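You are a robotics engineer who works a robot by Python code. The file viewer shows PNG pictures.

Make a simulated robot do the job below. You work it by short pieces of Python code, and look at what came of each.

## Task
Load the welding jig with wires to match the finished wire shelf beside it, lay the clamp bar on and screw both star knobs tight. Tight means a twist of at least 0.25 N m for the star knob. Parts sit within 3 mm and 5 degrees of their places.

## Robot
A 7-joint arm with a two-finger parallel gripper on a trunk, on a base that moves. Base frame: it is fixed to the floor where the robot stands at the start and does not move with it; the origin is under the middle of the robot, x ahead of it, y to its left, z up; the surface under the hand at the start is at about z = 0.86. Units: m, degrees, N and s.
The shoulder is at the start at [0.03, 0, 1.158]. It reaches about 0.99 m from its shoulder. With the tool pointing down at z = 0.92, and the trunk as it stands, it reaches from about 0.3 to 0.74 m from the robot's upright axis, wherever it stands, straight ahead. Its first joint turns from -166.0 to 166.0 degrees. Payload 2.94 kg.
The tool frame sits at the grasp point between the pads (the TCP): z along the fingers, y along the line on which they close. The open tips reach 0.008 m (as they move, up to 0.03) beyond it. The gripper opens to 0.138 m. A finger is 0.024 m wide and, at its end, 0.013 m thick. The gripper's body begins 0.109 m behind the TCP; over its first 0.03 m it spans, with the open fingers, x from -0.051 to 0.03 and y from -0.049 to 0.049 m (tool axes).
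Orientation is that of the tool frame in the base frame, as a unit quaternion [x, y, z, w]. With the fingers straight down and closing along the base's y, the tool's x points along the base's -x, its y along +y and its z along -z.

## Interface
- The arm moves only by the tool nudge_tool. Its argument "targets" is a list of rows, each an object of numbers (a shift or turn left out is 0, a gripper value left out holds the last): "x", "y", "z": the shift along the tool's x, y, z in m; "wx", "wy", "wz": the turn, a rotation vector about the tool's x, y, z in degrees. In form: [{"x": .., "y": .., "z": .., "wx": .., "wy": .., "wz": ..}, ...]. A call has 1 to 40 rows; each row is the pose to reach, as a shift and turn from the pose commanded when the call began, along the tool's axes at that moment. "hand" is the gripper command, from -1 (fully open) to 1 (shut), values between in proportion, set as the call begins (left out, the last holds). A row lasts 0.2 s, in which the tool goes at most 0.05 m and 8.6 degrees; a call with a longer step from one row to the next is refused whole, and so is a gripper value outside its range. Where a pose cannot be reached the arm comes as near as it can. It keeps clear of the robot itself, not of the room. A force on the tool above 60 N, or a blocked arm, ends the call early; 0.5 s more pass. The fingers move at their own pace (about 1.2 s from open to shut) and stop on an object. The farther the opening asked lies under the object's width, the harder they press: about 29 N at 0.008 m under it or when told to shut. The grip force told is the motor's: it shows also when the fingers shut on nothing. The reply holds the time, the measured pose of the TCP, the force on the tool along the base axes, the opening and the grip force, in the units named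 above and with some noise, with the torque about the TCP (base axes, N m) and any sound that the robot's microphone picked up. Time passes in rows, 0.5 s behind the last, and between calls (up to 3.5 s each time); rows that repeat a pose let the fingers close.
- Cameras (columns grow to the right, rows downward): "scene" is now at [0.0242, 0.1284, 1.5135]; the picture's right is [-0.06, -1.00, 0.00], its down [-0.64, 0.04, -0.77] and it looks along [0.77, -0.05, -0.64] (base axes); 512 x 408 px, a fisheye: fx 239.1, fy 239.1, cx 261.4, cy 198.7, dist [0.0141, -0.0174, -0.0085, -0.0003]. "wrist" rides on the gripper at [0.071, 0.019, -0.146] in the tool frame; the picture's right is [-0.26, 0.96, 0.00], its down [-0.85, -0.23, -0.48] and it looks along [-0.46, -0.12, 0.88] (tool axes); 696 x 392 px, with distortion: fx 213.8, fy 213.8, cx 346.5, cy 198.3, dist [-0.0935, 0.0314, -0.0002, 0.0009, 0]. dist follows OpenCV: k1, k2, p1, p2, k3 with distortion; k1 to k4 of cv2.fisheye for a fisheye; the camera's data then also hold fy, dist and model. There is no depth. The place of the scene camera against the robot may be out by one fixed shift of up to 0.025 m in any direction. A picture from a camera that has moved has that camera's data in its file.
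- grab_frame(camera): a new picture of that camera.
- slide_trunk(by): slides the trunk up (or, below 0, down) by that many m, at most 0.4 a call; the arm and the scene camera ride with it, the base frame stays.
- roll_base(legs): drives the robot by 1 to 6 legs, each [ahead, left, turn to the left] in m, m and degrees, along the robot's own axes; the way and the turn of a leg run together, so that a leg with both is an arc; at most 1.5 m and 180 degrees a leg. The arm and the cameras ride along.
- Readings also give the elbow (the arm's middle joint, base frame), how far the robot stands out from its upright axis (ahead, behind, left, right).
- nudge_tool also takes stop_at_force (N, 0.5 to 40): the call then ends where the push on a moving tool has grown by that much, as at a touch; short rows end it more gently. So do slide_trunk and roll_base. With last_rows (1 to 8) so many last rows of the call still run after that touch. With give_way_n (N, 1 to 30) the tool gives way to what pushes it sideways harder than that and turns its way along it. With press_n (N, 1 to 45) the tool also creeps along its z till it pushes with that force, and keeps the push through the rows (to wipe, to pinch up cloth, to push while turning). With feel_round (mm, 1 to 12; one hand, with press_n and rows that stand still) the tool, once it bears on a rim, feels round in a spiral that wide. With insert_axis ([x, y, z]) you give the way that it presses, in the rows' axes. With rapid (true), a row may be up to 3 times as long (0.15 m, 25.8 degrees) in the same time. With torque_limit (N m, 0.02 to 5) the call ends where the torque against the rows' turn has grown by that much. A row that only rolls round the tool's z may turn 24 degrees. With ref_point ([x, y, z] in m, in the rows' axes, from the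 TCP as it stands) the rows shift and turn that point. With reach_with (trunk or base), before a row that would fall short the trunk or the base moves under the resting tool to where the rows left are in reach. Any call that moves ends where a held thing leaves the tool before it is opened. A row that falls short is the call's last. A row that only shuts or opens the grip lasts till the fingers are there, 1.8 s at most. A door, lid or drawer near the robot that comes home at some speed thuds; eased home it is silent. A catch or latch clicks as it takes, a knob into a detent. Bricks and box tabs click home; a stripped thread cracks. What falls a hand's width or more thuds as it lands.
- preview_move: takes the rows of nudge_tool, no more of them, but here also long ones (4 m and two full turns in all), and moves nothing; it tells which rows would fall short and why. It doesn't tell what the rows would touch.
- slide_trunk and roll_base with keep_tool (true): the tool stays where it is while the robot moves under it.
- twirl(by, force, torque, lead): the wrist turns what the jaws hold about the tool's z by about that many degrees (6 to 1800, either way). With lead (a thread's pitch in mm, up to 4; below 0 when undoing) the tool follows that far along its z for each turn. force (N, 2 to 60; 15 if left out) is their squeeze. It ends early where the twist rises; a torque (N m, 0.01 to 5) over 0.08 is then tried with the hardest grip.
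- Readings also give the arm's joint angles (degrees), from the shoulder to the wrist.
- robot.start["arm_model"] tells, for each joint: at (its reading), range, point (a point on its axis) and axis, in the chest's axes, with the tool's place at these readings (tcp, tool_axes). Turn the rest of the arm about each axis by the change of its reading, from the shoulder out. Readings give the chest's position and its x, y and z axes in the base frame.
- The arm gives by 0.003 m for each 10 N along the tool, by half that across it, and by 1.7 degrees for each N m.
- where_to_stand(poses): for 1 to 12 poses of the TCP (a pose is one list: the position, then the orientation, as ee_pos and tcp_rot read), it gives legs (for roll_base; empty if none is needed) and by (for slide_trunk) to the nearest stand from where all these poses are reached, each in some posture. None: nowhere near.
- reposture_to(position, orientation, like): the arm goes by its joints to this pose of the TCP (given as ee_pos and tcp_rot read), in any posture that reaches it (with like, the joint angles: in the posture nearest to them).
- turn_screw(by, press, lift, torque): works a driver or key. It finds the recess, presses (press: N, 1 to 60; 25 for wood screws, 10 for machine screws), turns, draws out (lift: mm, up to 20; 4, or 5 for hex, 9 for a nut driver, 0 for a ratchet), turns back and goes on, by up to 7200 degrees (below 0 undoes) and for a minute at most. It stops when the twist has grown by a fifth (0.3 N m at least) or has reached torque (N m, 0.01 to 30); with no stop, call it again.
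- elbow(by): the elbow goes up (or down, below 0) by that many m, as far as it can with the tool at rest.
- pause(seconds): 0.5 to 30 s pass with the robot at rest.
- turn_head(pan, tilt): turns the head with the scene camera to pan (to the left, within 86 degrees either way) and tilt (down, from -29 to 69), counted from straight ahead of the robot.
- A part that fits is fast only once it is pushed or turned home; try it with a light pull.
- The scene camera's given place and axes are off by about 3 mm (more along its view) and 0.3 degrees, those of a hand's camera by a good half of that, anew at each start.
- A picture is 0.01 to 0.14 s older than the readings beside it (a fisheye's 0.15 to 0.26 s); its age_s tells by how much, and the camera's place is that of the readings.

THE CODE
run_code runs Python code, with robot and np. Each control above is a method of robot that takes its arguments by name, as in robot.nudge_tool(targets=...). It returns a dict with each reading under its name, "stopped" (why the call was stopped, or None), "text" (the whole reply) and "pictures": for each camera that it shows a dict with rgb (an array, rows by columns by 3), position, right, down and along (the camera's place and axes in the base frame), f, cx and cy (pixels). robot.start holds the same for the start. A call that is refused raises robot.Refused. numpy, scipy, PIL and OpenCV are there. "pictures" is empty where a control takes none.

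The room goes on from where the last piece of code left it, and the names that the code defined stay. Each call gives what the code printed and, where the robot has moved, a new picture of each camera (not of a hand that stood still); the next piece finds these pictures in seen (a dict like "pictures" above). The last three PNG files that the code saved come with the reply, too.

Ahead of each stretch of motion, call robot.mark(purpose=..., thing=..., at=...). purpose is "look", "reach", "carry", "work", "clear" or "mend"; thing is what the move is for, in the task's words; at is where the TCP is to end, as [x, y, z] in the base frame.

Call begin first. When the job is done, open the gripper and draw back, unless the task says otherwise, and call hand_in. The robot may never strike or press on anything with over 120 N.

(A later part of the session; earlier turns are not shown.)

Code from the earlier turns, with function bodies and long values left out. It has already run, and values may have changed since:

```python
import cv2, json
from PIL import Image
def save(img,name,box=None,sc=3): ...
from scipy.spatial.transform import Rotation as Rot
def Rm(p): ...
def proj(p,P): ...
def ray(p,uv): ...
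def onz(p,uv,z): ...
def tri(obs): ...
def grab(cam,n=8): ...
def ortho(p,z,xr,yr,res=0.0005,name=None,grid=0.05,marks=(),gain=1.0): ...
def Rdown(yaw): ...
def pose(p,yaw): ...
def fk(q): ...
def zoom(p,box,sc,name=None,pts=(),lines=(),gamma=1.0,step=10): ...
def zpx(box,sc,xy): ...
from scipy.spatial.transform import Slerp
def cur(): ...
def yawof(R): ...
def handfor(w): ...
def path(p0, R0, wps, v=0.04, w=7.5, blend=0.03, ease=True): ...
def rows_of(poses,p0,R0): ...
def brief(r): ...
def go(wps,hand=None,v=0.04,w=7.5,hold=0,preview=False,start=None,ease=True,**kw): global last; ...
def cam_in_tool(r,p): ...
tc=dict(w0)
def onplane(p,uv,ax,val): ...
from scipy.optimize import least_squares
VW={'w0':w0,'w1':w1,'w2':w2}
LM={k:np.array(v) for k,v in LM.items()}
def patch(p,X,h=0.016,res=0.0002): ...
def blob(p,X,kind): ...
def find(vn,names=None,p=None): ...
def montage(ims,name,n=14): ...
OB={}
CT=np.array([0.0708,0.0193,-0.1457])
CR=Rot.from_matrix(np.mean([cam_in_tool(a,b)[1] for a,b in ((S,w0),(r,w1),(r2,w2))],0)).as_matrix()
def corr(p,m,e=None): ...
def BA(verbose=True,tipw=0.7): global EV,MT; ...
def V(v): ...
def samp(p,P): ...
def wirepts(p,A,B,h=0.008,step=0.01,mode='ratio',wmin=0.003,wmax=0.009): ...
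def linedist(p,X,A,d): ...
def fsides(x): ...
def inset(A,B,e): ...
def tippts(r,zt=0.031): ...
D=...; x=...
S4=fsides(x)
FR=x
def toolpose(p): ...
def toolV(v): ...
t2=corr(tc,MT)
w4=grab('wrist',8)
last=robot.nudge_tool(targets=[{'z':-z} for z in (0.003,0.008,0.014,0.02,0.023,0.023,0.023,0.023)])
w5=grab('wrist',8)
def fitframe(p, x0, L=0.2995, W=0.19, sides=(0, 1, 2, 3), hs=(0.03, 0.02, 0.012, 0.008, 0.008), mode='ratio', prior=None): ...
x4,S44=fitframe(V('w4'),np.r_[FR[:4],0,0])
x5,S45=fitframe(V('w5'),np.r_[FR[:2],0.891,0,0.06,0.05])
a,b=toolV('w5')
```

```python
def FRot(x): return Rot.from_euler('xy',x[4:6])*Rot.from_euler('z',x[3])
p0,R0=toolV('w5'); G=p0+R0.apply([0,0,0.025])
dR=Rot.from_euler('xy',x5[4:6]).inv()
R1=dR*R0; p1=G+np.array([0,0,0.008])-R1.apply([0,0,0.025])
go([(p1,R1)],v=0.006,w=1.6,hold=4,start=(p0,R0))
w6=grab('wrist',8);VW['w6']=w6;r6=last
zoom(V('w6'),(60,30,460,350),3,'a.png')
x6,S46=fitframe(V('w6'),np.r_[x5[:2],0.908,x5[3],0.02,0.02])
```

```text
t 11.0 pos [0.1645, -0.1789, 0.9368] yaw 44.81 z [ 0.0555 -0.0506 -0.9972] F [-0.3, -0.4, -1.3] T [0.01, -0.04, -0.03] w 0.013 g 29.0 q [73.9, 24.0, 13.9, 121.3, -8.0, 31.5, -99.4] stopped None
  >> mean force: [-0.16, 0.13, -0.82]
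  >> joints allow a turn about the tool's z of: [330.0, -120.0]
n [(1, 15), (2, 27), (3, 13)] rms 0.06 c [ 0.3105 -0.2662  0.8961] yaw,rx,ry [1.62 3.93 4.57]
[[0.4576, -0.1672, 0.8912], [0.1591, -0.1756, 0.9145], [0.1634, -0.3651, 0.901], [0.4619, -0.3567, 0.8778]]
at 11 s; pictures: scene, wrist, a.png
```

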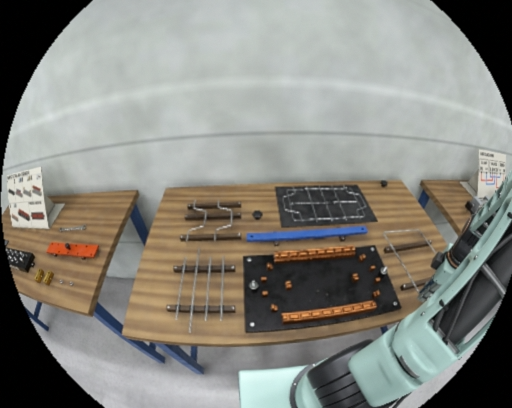

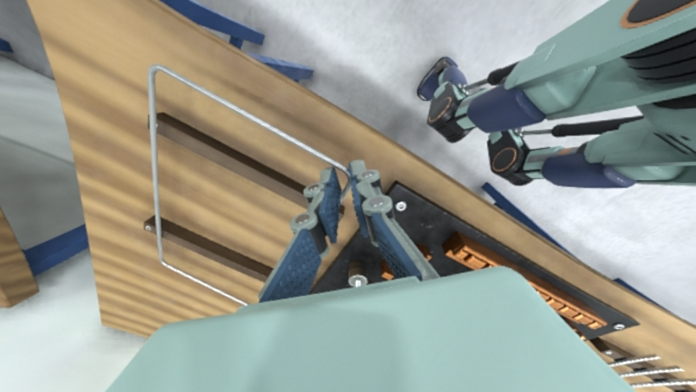

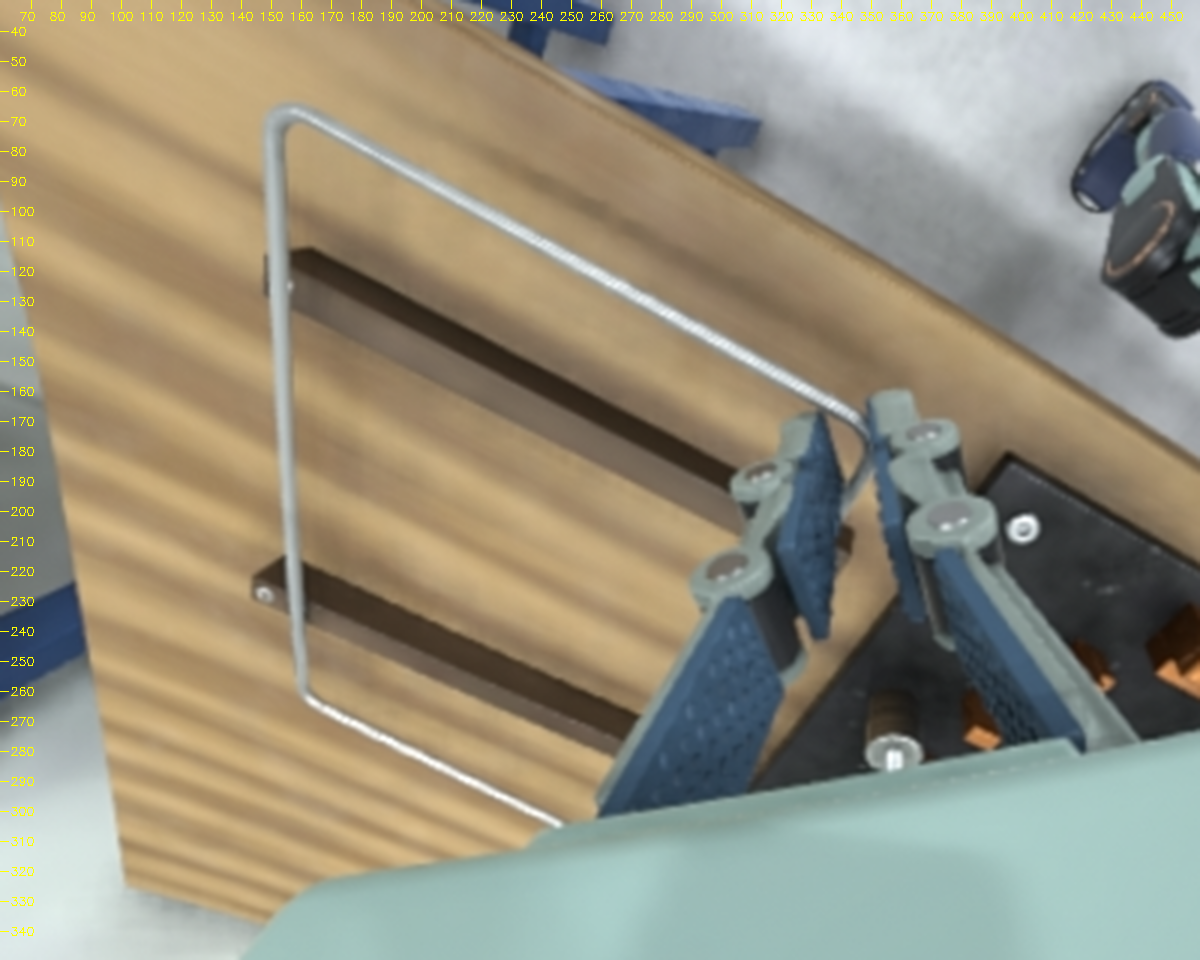

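```python
robot.mark(purpose="mend",thing="frame wire",at=[0.166,-0.181,0.906])
go([((0.166,-0.181,0.9062),Rdown(44.7))],v=0.012,w=2,start=toolV('w6'),hold=1)
w7=grab('wrist',8);VW['w7']=w7;r7=last
x7,S47=fitframe(V('w7'),np.r_[x5[:2],0.882,x5[3],0.0,0.0])
a,b=toolV('w7');print(a,b.inv().apply(S47[1][0]-a))
```

```text
t 12.5 pos [0.1653, -0.1805, 0.9056] yaw 45.03 z [-0.0015  0.0037 -1.    ] F [-0.4, -0.8, 1.3] T [-0.01, 0.0, -0.07] w 0.013 g 28.5 q [71.6, 30.3, 12.7, 117.6, -11.5, 33.5, -96.1] stopped None
  >> joints allow a turn about the tool's z of: [330.0, -120.0]
n [(1, 15), (2, 26), (3, 6)] rms 0.04 c [ 0.3111 -0.264   0.8825] yaw,rx,ry [ 2.44 -0.38 -0.16]
[[0.4567, -0.1627, 0.8822], [0.1575, -0.1754, 0.8815], [0.1656, -0.3653, 0.8828], [0.4648, -0.3525, 0.8835]]
[ 0.16563829 -0.18092195  0.90660315] [0.00195929 0.0095831  0.02513531]
at 13 s; pictures: scene, wrist
```

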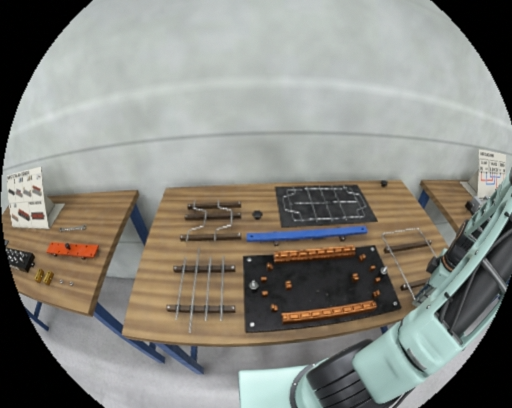

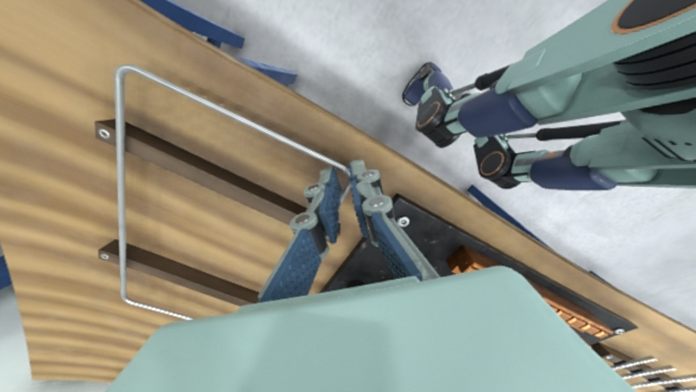

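```python
def go(wps,hand=None,v=0.04,w=7.5,hold=0,preview=False,start=None,ease=True,first=0,poses=None,**kw):
    global last
    p0,R0=cur() if start is None else start
    ps=path(p0,R0,wps,v,w,ease=ease) if poses is None else list(poses)
    ps=[(p0,R0)]*first+ps+[ps[-1]]*hold
    rows=rows_of(ps,p0,R0)
    if preview:
        t=robot.preview_move(targets=rows); print(len(rows),t['text']); return t
    if hand is not None: kw['hand']=hand
    last=robot.nudge_tool(targets=rows,**kw); brief(last); return last
def snap(n=8):
    k='w%d'%len(VW); VW[k]=grab('wrist',n); RR[k]=last; return k
RR={}
M=(S47[1][0]+S47[1][1])/2; yw=90+np.degrees(x7[3]); print(M,yw)
robot.mark(purpose="mend",thing="frame wire",at=[M[0],M[1],0.899])
p0,R0=toolV('w7')
go([(p0+[0,0,0.028],R0),((M[0],M[1],0.935),Rdown(yw)),((M[0],M[1],0.899),Rdown(yw))],hand=handfor(0.028),v=0.022,first=1,hold=1,start=(p0,R0))
k=snap(); print(k)
x8,S48=fitframe(V(k),x7,hs=(0.012,0.008,0.008))
a,b=toolV(k);print(a,yawof(b),'mid in tool',b.inv().apply((S48[1][0]+S48[1][1])/2-a))
zoom(V(k),(60,0,460,350),3,'a.png',lines=S48)
```

```text
[ 0.16152537 -0.27035041  0.88213457] 92.44159430604147
t 15.8 pos [0.1622, -0.2698, 0.8981] yaw 92.59 z [-0.0014  0.0014 -1.    ] F [-1.5, -0.1, -0.2] T [0.01, 0.0, 0.0] w 0.0283 g 0.1 q [82.9, 41.1, 22.2, 101.2, -21.9, 42.0, -141.8] stopped None
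  >> joints allow a turn about the tool's z of: [360.0, -60.0]
w8
n [(0, 20), (1, 16), (2, 24), (3, 13)] rms 0.07 c [ 0.3122 -0.2633  0.8822] yaw,rx,ry [ 2.34 -0.27 -0.32]
[[0.4579, -0.1623, 0.8826], [0.1587, -0.1745, 0.8809], [0.1664, -0.3643, 0.8819], [0.4656, -0.3521, 0.8835]]
[ 0.16320678 -0.26968142  0.8973217 ] 92.49814593081938 mid in tool [-0.00027757  0.00066646  0.01590068]
at 16 s; pictures: scene, wrist, a.png
```

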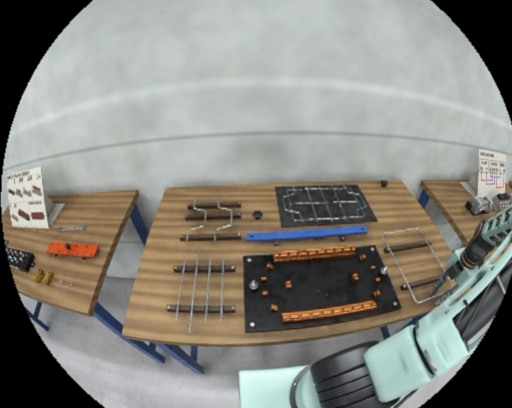

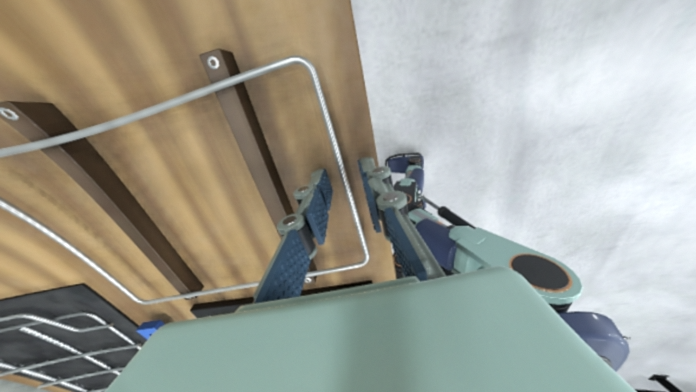

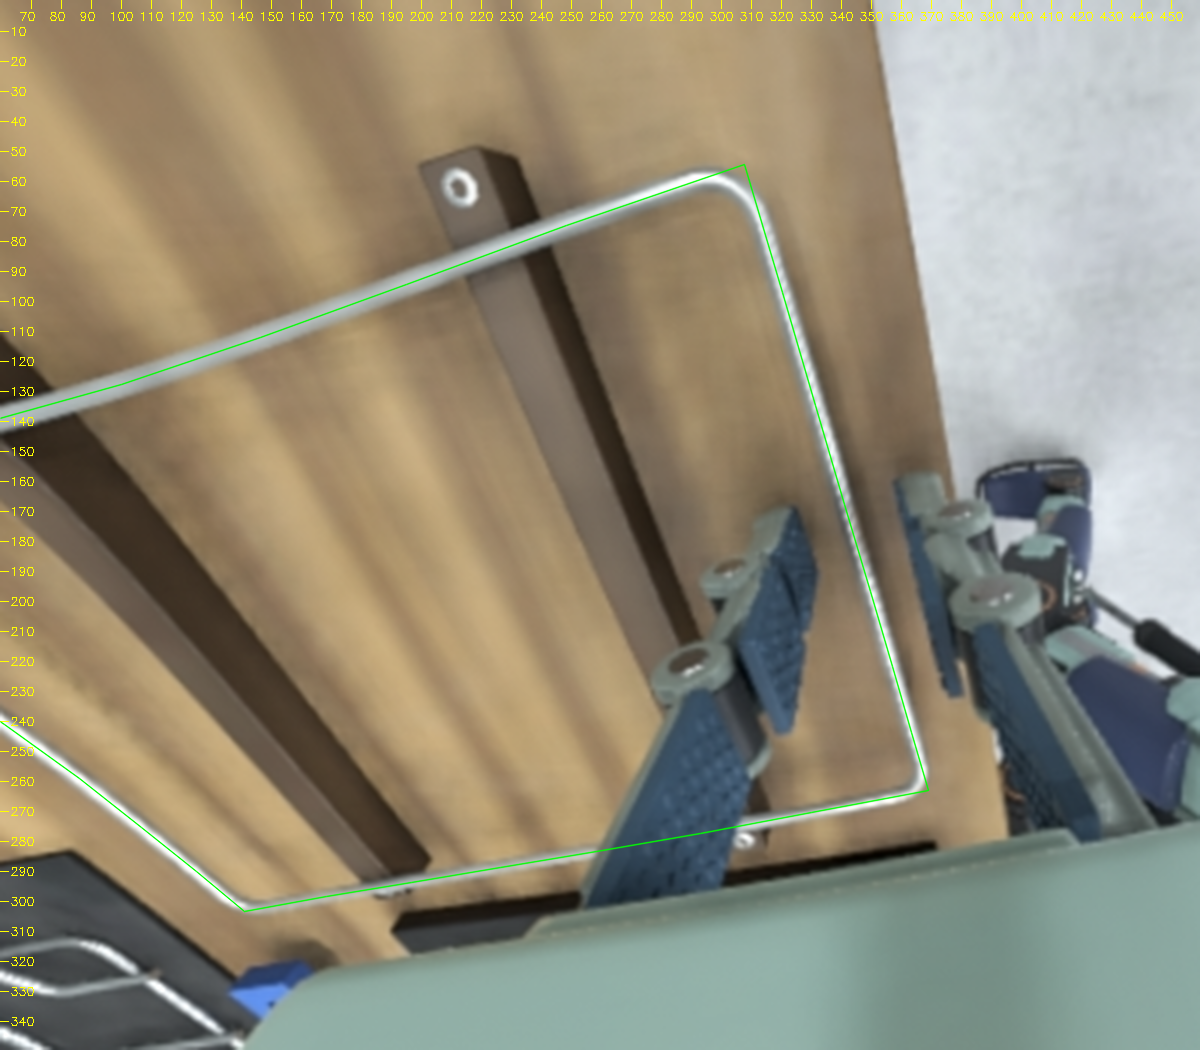

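```python
p0,R0=toolV('w8'); e=np.array([np.cos(x8[3]),np.sin(x8[3]),0]); up=np.array([0,0,1.])
G0=(S48[1][0]+S48[1][1])/2; off=p0-G0
E=G0+e*np.sqrt(0.2995**2-0.0195**2); E[2]=G0[2]-0.0195
th0=np.degrees(np.arcsin(0.0195/0.2995))
def arcp(th,drag=0): t=np.radians(th); return E-e*drag+0.2995*(-e*np.cos(t)+up*np.sin(t))+off
Rf=Rdown(92.4)
wps1=[(arcp(t,0.01*(t-th0)/50),Rf) for t in np.linspace(th0,50,12)[1:]]
wps2=[(arcp(t,0.01+0.015*(t-50)/22),Rf) for t in np.linspace(50,72,5)[1:]]+[((0.365,-0.255,1.235),Rdown(88)),((0.32,-0.13,1.285),Rdown(45)),((0.29,0.0,1.28),Rdown(0))]
go(wps1+wps2,preview=True,start=(p0,R0))
print([np.round(w[0],3) for w in wps1+wps2])
```

```text
24 every row is in reach
[array([ 0.165, -0.27 ,  0.919]), array([ 0.168, -0.27 ,  0.941]), array([ 0.172, -0.269,  0.962]), array([ 0.178, -0.269,  0.983]), array([ 0.186, -0.269,  1.003]), array([ 0.195, -0.268,  1.023]), array([ 0.205, -0.268,  1.042]), array([ 0.217, -0.267,  1.06 ]), array([ 0.23 , -0.267,  1.077]), array([ 0.245, -0.266,  1.093]), array([ 0.26 , -0.266,  1.107]), array([ 0.279, -0.265,  1.125]), array([ 0.299, -0.264,  1.14 ]), array([ 0.321, -0.263,  1.152]), array([ 0.344, -0.262,  1.163]), array([ 0.365, -0.255,  1.235]), array([ 0.32 , -0.13 ,  1.285]), array([0.29, 0.  , 1.28])]
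at 16 s; pictures: scene, wrist
```

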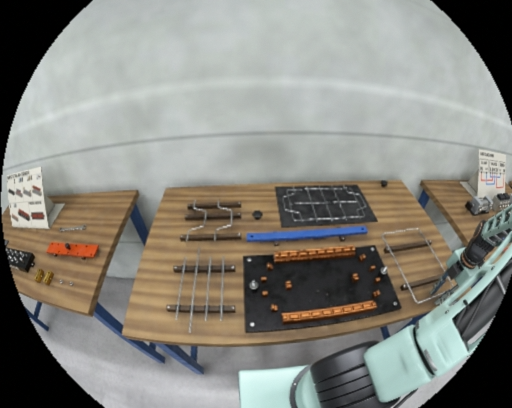

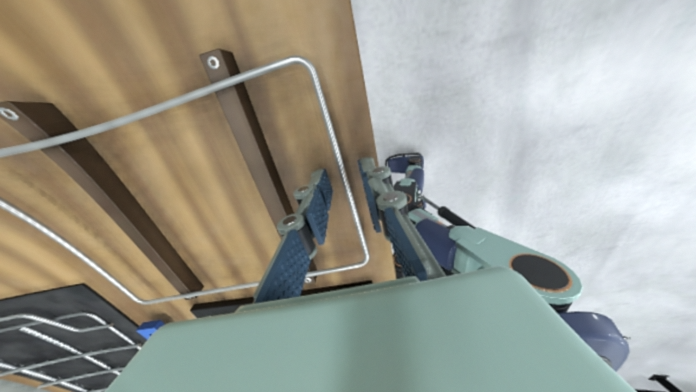

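```python
robot.mark(purpose="carry",thing="frame wire",at=[0.29,0.259,0.903])
go(wps1,hand=1,first=2,v=0.025,start=(p0,R0),hold=0)
k=snap(); print(k)
a,b=toolV(k)
zoom(V(k),(60,0,460,350),3,'a.png')
```

```text
t 19.4 pos [0.2589, -0.2644, 1.109] yaw 92.68 z [-0.0014  0.0014 -1.    ] F [0.3, 0.1, 0.2] T [0.05, 0.04, 0.03] w 0.0044 g 27.4 q [75.3, 31.2, 28.2, 79.3, -14.9, 73.3, -138.9] stopped None
  >> joints allow a turn about the tool's z of: [360.0, -60.0]
w9
at 19 s; pictures: scene, wrist, a.png
```

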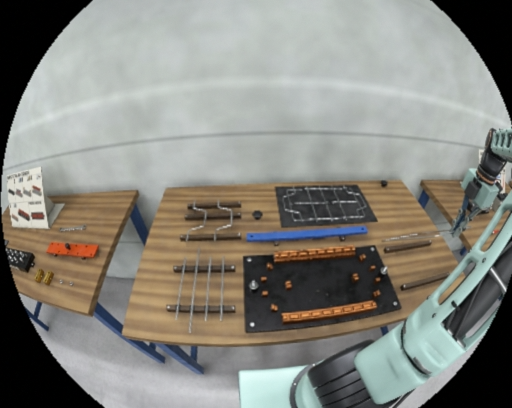

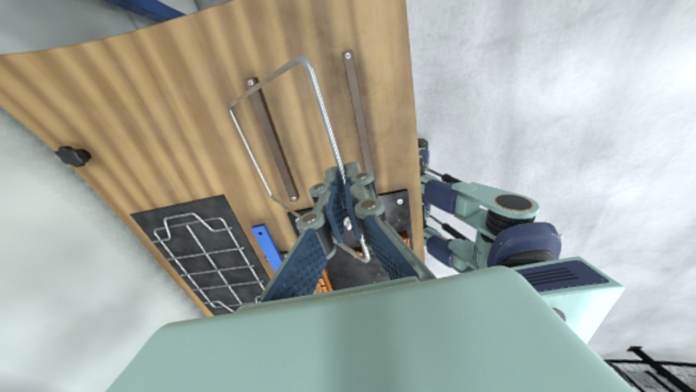

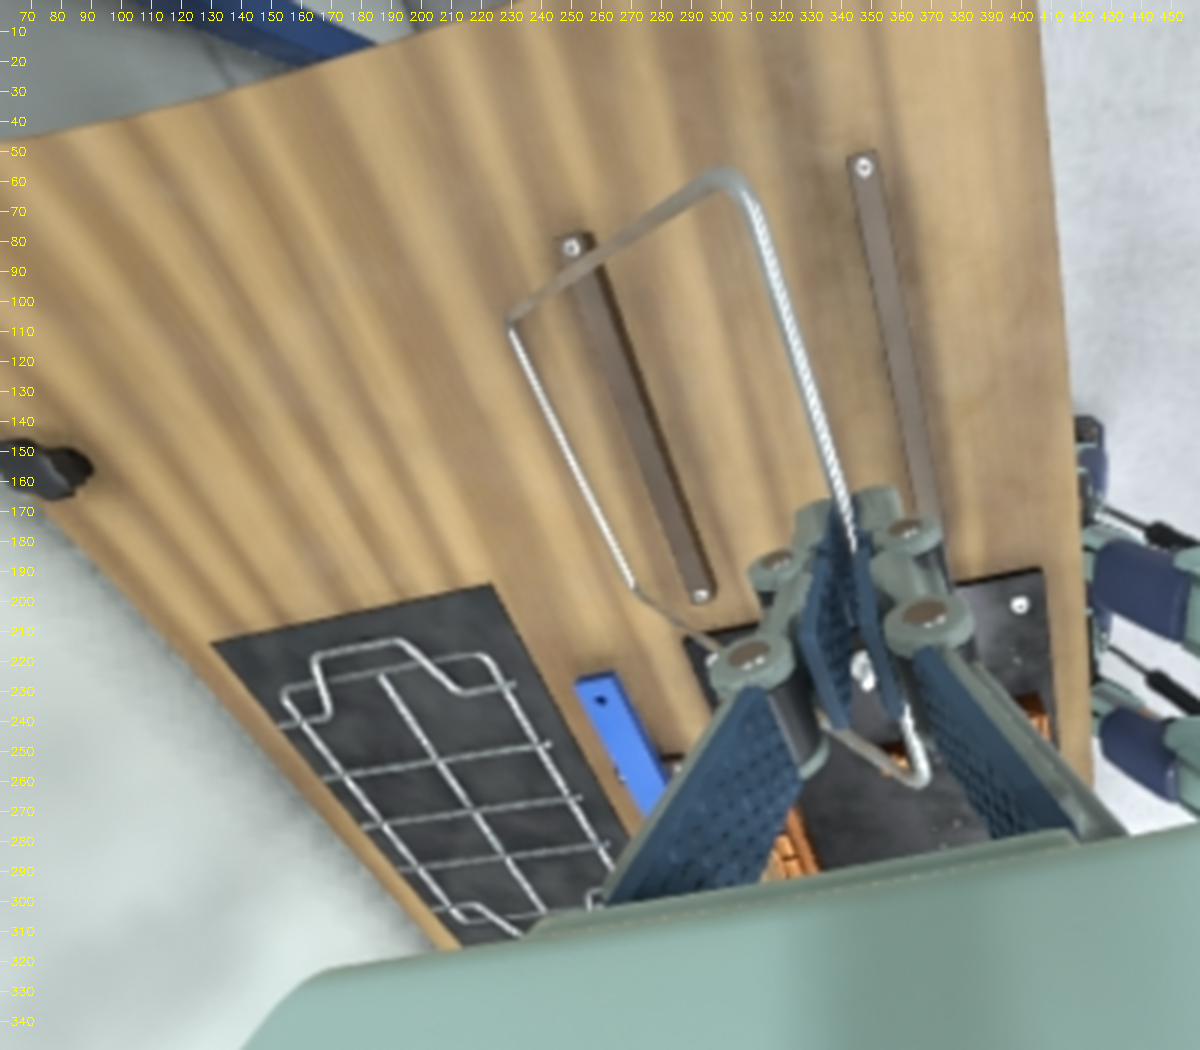

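```python
FL,FW=0.2995,0.19
def hsides(x):
    # x: G(3), yaw of the direction to the free end, pitch down, roll
    R=Rot.from_euler('z',x[3])*Rot.from_euler('y',x[4])*Rot.from_euler('x',x[5]); G=np.array(x[:3])
    c=[G+R.apply([a*FL,b*FW/2,0]) for a,b in((1,1),(0,1),(0,-1),(1,-1))]
    return [(c[i],c[(i+1)%4]) for i in range(4)]
def fithang(p,x0,clicks=None,hs=(0.012,0.01),prior=None,modes=('ratio','ratio','ratio','bright'),verbose=True):
    x=np.array(x0,float)
    for h in hs:
        D=[(i,[q[0] for q in wirepts(p,*inset(*s,0.016),h=h,mode=modes[i],wmax=0.011)] if modes[i] else []) for i,s in enumerate(hsides(x))]
        for i,uv in (clicks or []): D.append((i,list(p['position']+0.3*ray(p,uv))))
        D=[d for d in D if len(d[1])]
        def res(x):
            s=hsides(x); o=[linedist(p,np.array(pts),s[i][0],(s[i][1]-s[i][0]))*1e3 for i,pts in D]
            if prior: o.append(prior(x,s))
            return np.concatenate(o)
        s=least_squares(res,x,loss='soft_l1',f_scale=0.3,x_scale=0.001);x=s.x
    S4=hsides(x)
    if verbose:
        print('n',[(i,len(q)) for i,q in D],'rms',np.median(np.abs(s.fun)).round(2),'G',np.round(x[:3],4),'yaw,pitch,roll',np.round(np.degrees(x[3:]),2))
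        print(np.round([a for a,b in S4],4).tolist())
    return x,S4
a,b=toolV('w9')
bx=(60,0)
cl=[(2,[zpx(bx,3,q) for q in((560,289),(620,246),(680,203))]),(0,[zpx(bx,3,q) for q in((660,609),(700,637),(850,741),(880,760))])]
x9,S49=fithang(V('w9'),np.r_[a+b.apply([0,0,0.017]),np.radians([2.5,50,0])],clicks=cl,modes=(None,'bright',None,'bright'),hs=(0.02,0.012,0.01))
print('G in tool',b.inv().apply(x9[:3]-a))
zoom(V('w9'),(200,30,400,290),4,'a.png',lines=S49)
```

```text
n [(1, 9), (3, 16), (2, 3), (0, 4)] rms 0.12 G [ 0.2596 -0.2636  1.095 ] yaw,pitch,roll [ 1.19 51.26 -1.72]
[[0.4428, -0.1648, 0.8597], [0.2555, -0.1687, 1.0933], [0.2638, -0.3585, 1.0968], [0.4512, -0.3546, 0.8632]]
G in tool [-0.00211533  0.00081868  0.01403243]
at 19 s; pictures: a.png
```

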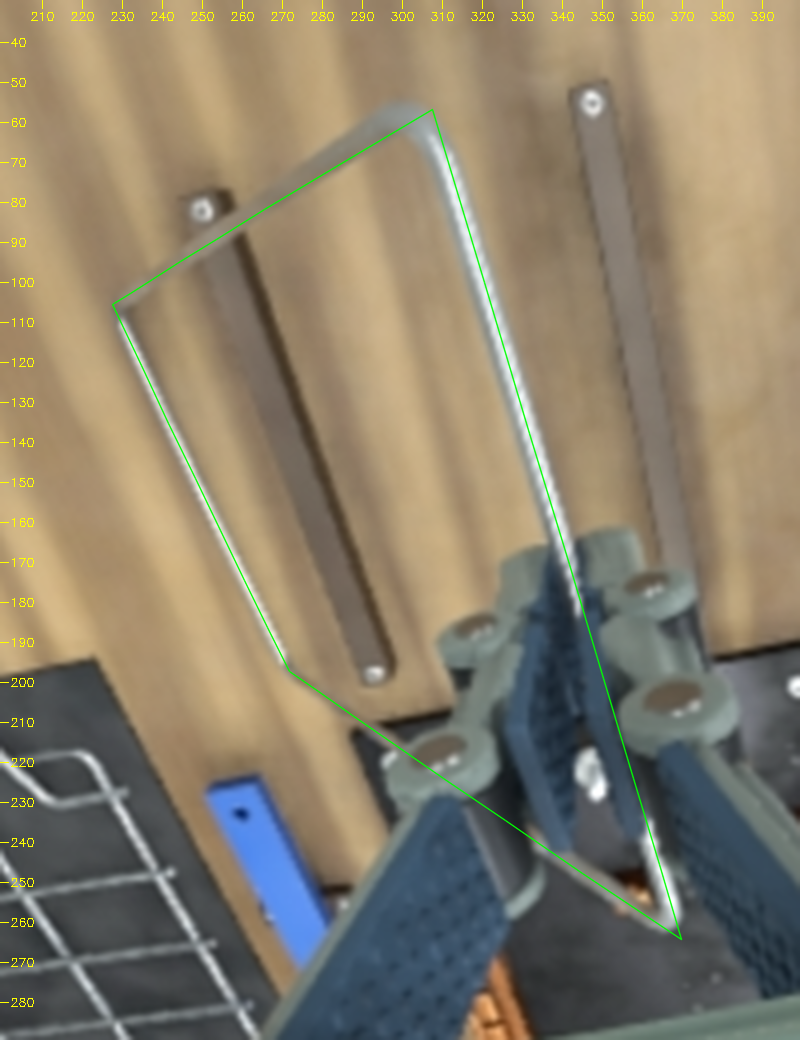

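```python
print('stud top',onplane(V('w1'),(556.3,31.3),1,0.3135),onplane(V('w2'),zpx((0,0),2.4,(845,655)),0,0.29))
def path(p0,R0,wps,v=0.04,w=7.5,blend=0.03,ease=True):
    P=[np.array(p0,float)]+[np.array(a,float) for a,b in wps]; Rs=[R0]+[b for a,b in wps]
    c=[max(np.linalg.norm(P[i+1]-P[i])/v,np.degrees((Rs[i].inv()*Rs[i+1]).magnitude())/w,1e-3) for i in range(len(wps))]
    T=np.r_[0,np.cumsum(c)]; P=np.array(P); sl=Slerp(T,Rot.concatenate(Rs))
    L=T[-1]; h=min(1.6 if ease is True else ease,L) if ease else 1e-3
    n=max(1,int(np.ceil(L+h-1e-6))); out=[]
    for k in range(1,n+1):
        t=k*(L+h)/n; ts=np.clip(np.linspace(t-h,t,21),0,L)
        p=np.stack([np.interp(ts,T,P[:,j]) for j in range(3)],1).mean(0)
        out.append((p,sl(ts).mean()))
    return out
wps2=wps2[:4]+[((0.365,-0.262,1.225),Rdown(92)),((0.35,-0.22,1.27),Rdown(78)),((0.315,-0.11,1.275),Rdown(38)),((0.29,0.0,1.268),Rdown(0))]
go(wps2,v=0.025,w=6,ease=3,start=toolV('w9'),hold=1)
k=snap(); print(k); sc2=grab('scene',8)
zoom(V(k),(150,0,550,330),3.5,'a.png')
save(sc2['rgb'],'b.png',(230,60,460,350),4)
```

```text
stud top [0.289832   0.3135     0.92078331] [ 0.29       -0.09507436  0.91926864]
t 25.0 pos [0.2883, -0.0002, 1.2654] yaw -0.11 z [ 0.002 -0.002 -1.   ] F [-0.1, 0.9, -1.4] T [0.02, -0.01, -0.02] w 0.0044 g 27.2 q [53.2, -1.1, 22.7, 93.4, 0.4, 87.4, -30.3] stopped None
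  >> joints allow a turn about the tool's z of: [200.0, -140.0]
w10
at 25 s; pictures: scene, wrist, a.png, b.png
```

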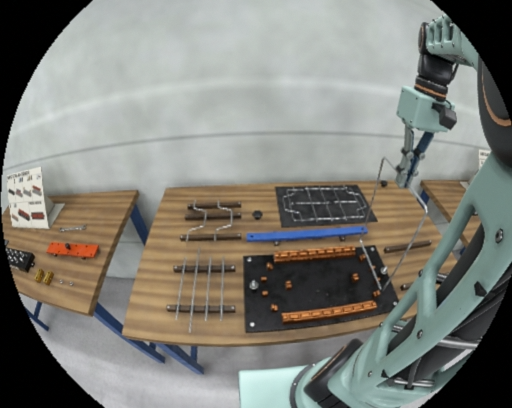

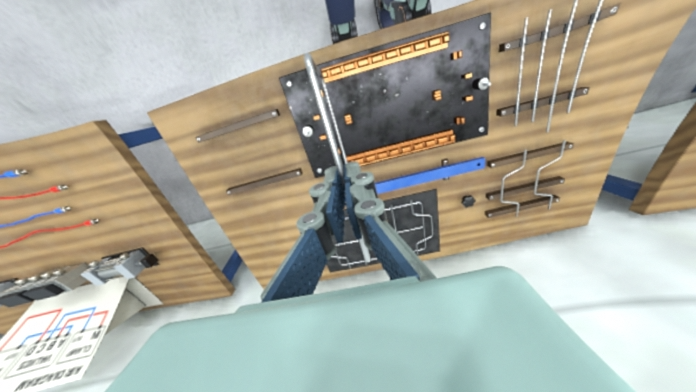

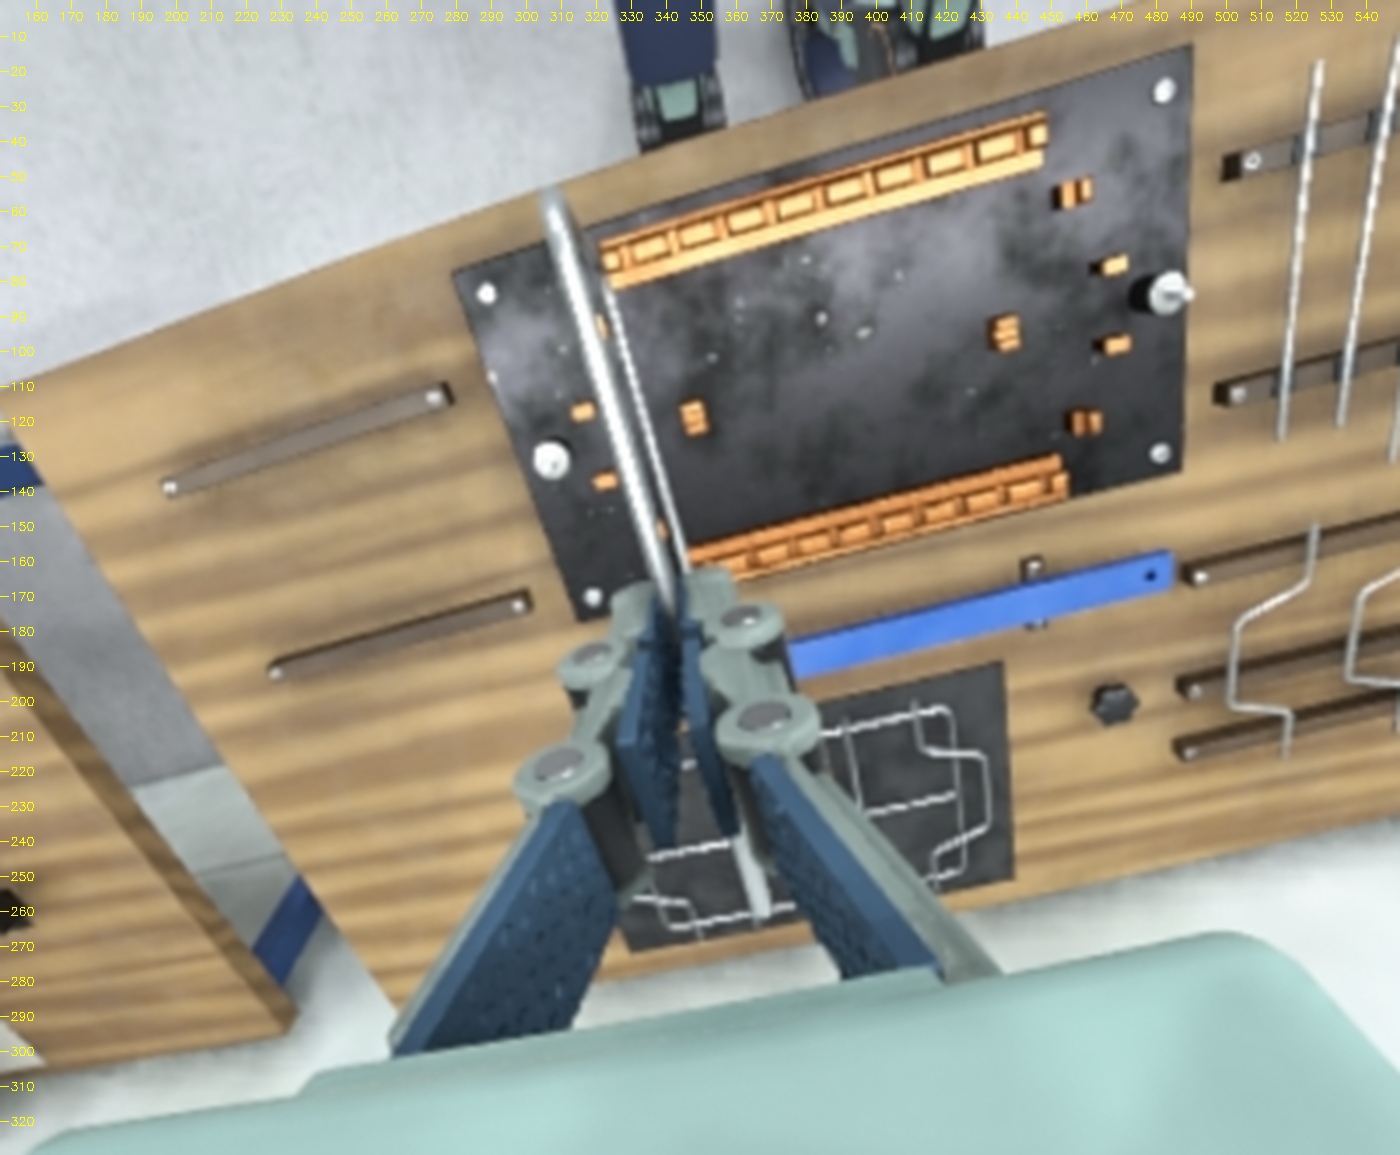

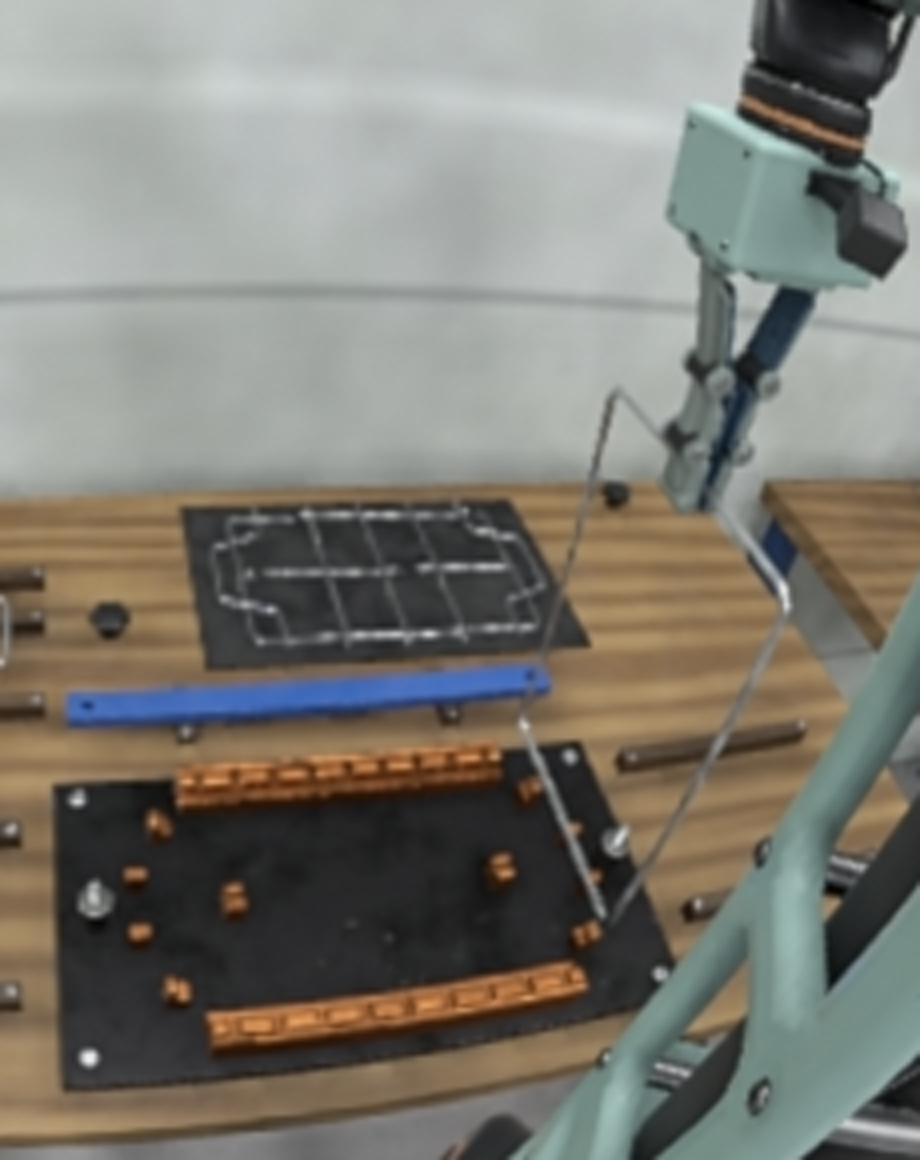

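```python
p=V('w10'); bx=(150,0)
for nm,xy,z in (('ws_n',(1252,161),0.879),('ws_f',(1238,393),0.879),('hs_1',(1200,576),0.879),('hs_2',(1195,690),0.879),('hs_3',(1189,752),0.879),('sf_r',(693,417),0.889),('sf_l',(1006,333),0.889)):
    LM[nm]=onz(p,zpx(bx,3.5,xy),z)[0]; print(nm,np.round(LM[nm],4))
LM.pop('sf_r');LM.pop('sf_l')
al=[];NEW={}
for vn in ('w0','w1','w5','w6','w8','w9','w10'):
    names=[k for k in LM if k not in OB.get(vn,{})]
    if vn in('w5','w6'): names=['ps_nr','fs_fr']
    if vn in('w8',): names=['fs_nr','fs_fr','fs_nl']
    if vn in('w9',): names=['fs_nr','fs_fr','fs_fl','ps_nr']
    NEW[vn],ims=find(vn,names,V(vn)); al+=ims
montage(al,'a.png',12)
```

```text
ws_n [0.2291 0.3751 0.879 ]
ws_f [0.368  0.3744 0.879 ]
hs_1 [0.5009 0.3526 0.879 ]
hs_2 [0.6051 0.3536 0.879 ]
hs_3 [0.6688 0.3519 0.879 ]
sf_r [0.2881 0.0034 0.889 ]
sf_l [0.2888 0.2136 0.889 ]
at 25 s; pictures: a.png
```

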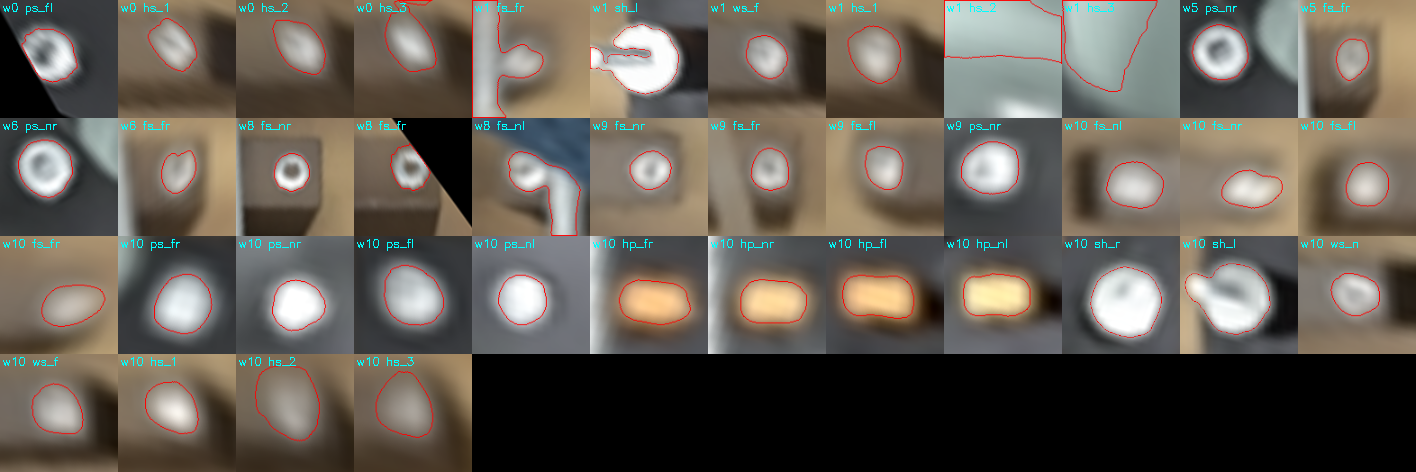

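```python
keep={'w0':['hs_1','hs_2'],'w1':['ws_f','hs_1'],'w5':['ps_nr','fs_fr'],'w6':['ps_nr','fs_fr'],'w8':['fs_nr'],'w9':['fs_nr','fs_fr','fs_fl','ps_nr'],
'w10':['fs_nl','fs_nr','fs_fl','fs_fr','ps_fr','ps_nr','ps_fl','ps_nl','hp_fr','hp_nr','hp_fl','hp_nl','sh_r','ws_n','ws_f','hs_1']}
for v,ks in keep.items():
    OB.setdefault(v,{}).update({k:NEW[v][k] for k in ks})
BA()
for v,e_ in EV.items(): print(v,np.round(e_[:3]*1e3,2),np.round(np.degrees(e_[3:]),3))
zoom(V('w10'),(290,40,390,190),9,'a.png')
zoom(sc2,(345,145,440,300),8,'b.png')
```

```text
mount mm(tool) [-0.71  0.5  -0.59] deg [-0.024  0.265 -0.027] sd [0.47 0.39 0.62] [0.081 0.099 0.086] rms 0.48
fs_nl [ 0.2306 -0.1606  0.8779] {}
fs_nr [ 0.2309 -0.3763  0.8781] {}
fs_fl [ 0.3898 -0.1607  0.8776] {}
fs_fr [ 0.39   -0.376   0.8789] {}
ps_fr [ 0.3998 -0.1038  0.8734] {}
ps_nr [ 0.1807 -0.1035  0.8737] {}
ps_fl [0.3998 0.3263 0.8731] {}
ps_nl [0.1802 0.3271 0.8729] {}
hp_fr [ 0.3144 -0.0638  0.893 ] {}
hp_nr [ 0.2665 -0.0637  0.8933] {}
hp_fl [0.3146 0.2877 0.8907] {}
hp_nl [0.2664 0.2867 0.8924] {}
sh_r [ 0.2905 -0.0938  0.8988] {}
ws_f [0.3705 0.3805 0.8752] {}
hs_1 [0.5048 0.3586 0.8778] {}
tips [[-0.11, -0.19], [0.09, 0.3], [-0.2, -0.23], [0.04, 0.25]]
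w0 [-0.41 -0.11 -0.02] [-0.029  0.068  0.031]
w1 [-0.07  0.16  0.75] [-0.001  0.007 -0.078]
w2 [ 0.06 -0.05 -0.12] [ 0.008  0.005 -0.029]
w3 [0.67 0.06 0.04] [-0.001 -0.041  0.031]
w5 [ 0.08 -0.4   0.05] [-0.036 -0.016 -0.028]
w6 [-0.11  0.1  -0.06] [ 0.016  0.018 -0.004]
w8 [-0.33 -0.21 -0.11] [-0.011  0.022 -0.01 ]
w9 [-0.08  0.17 -0.03] [0.022 0.013 0.018]
w10 [ 0.29  0.25 -0.31] [ 0.054 -0.05   0.09 ]
at 25 s; pictures: a.png, b.png
```

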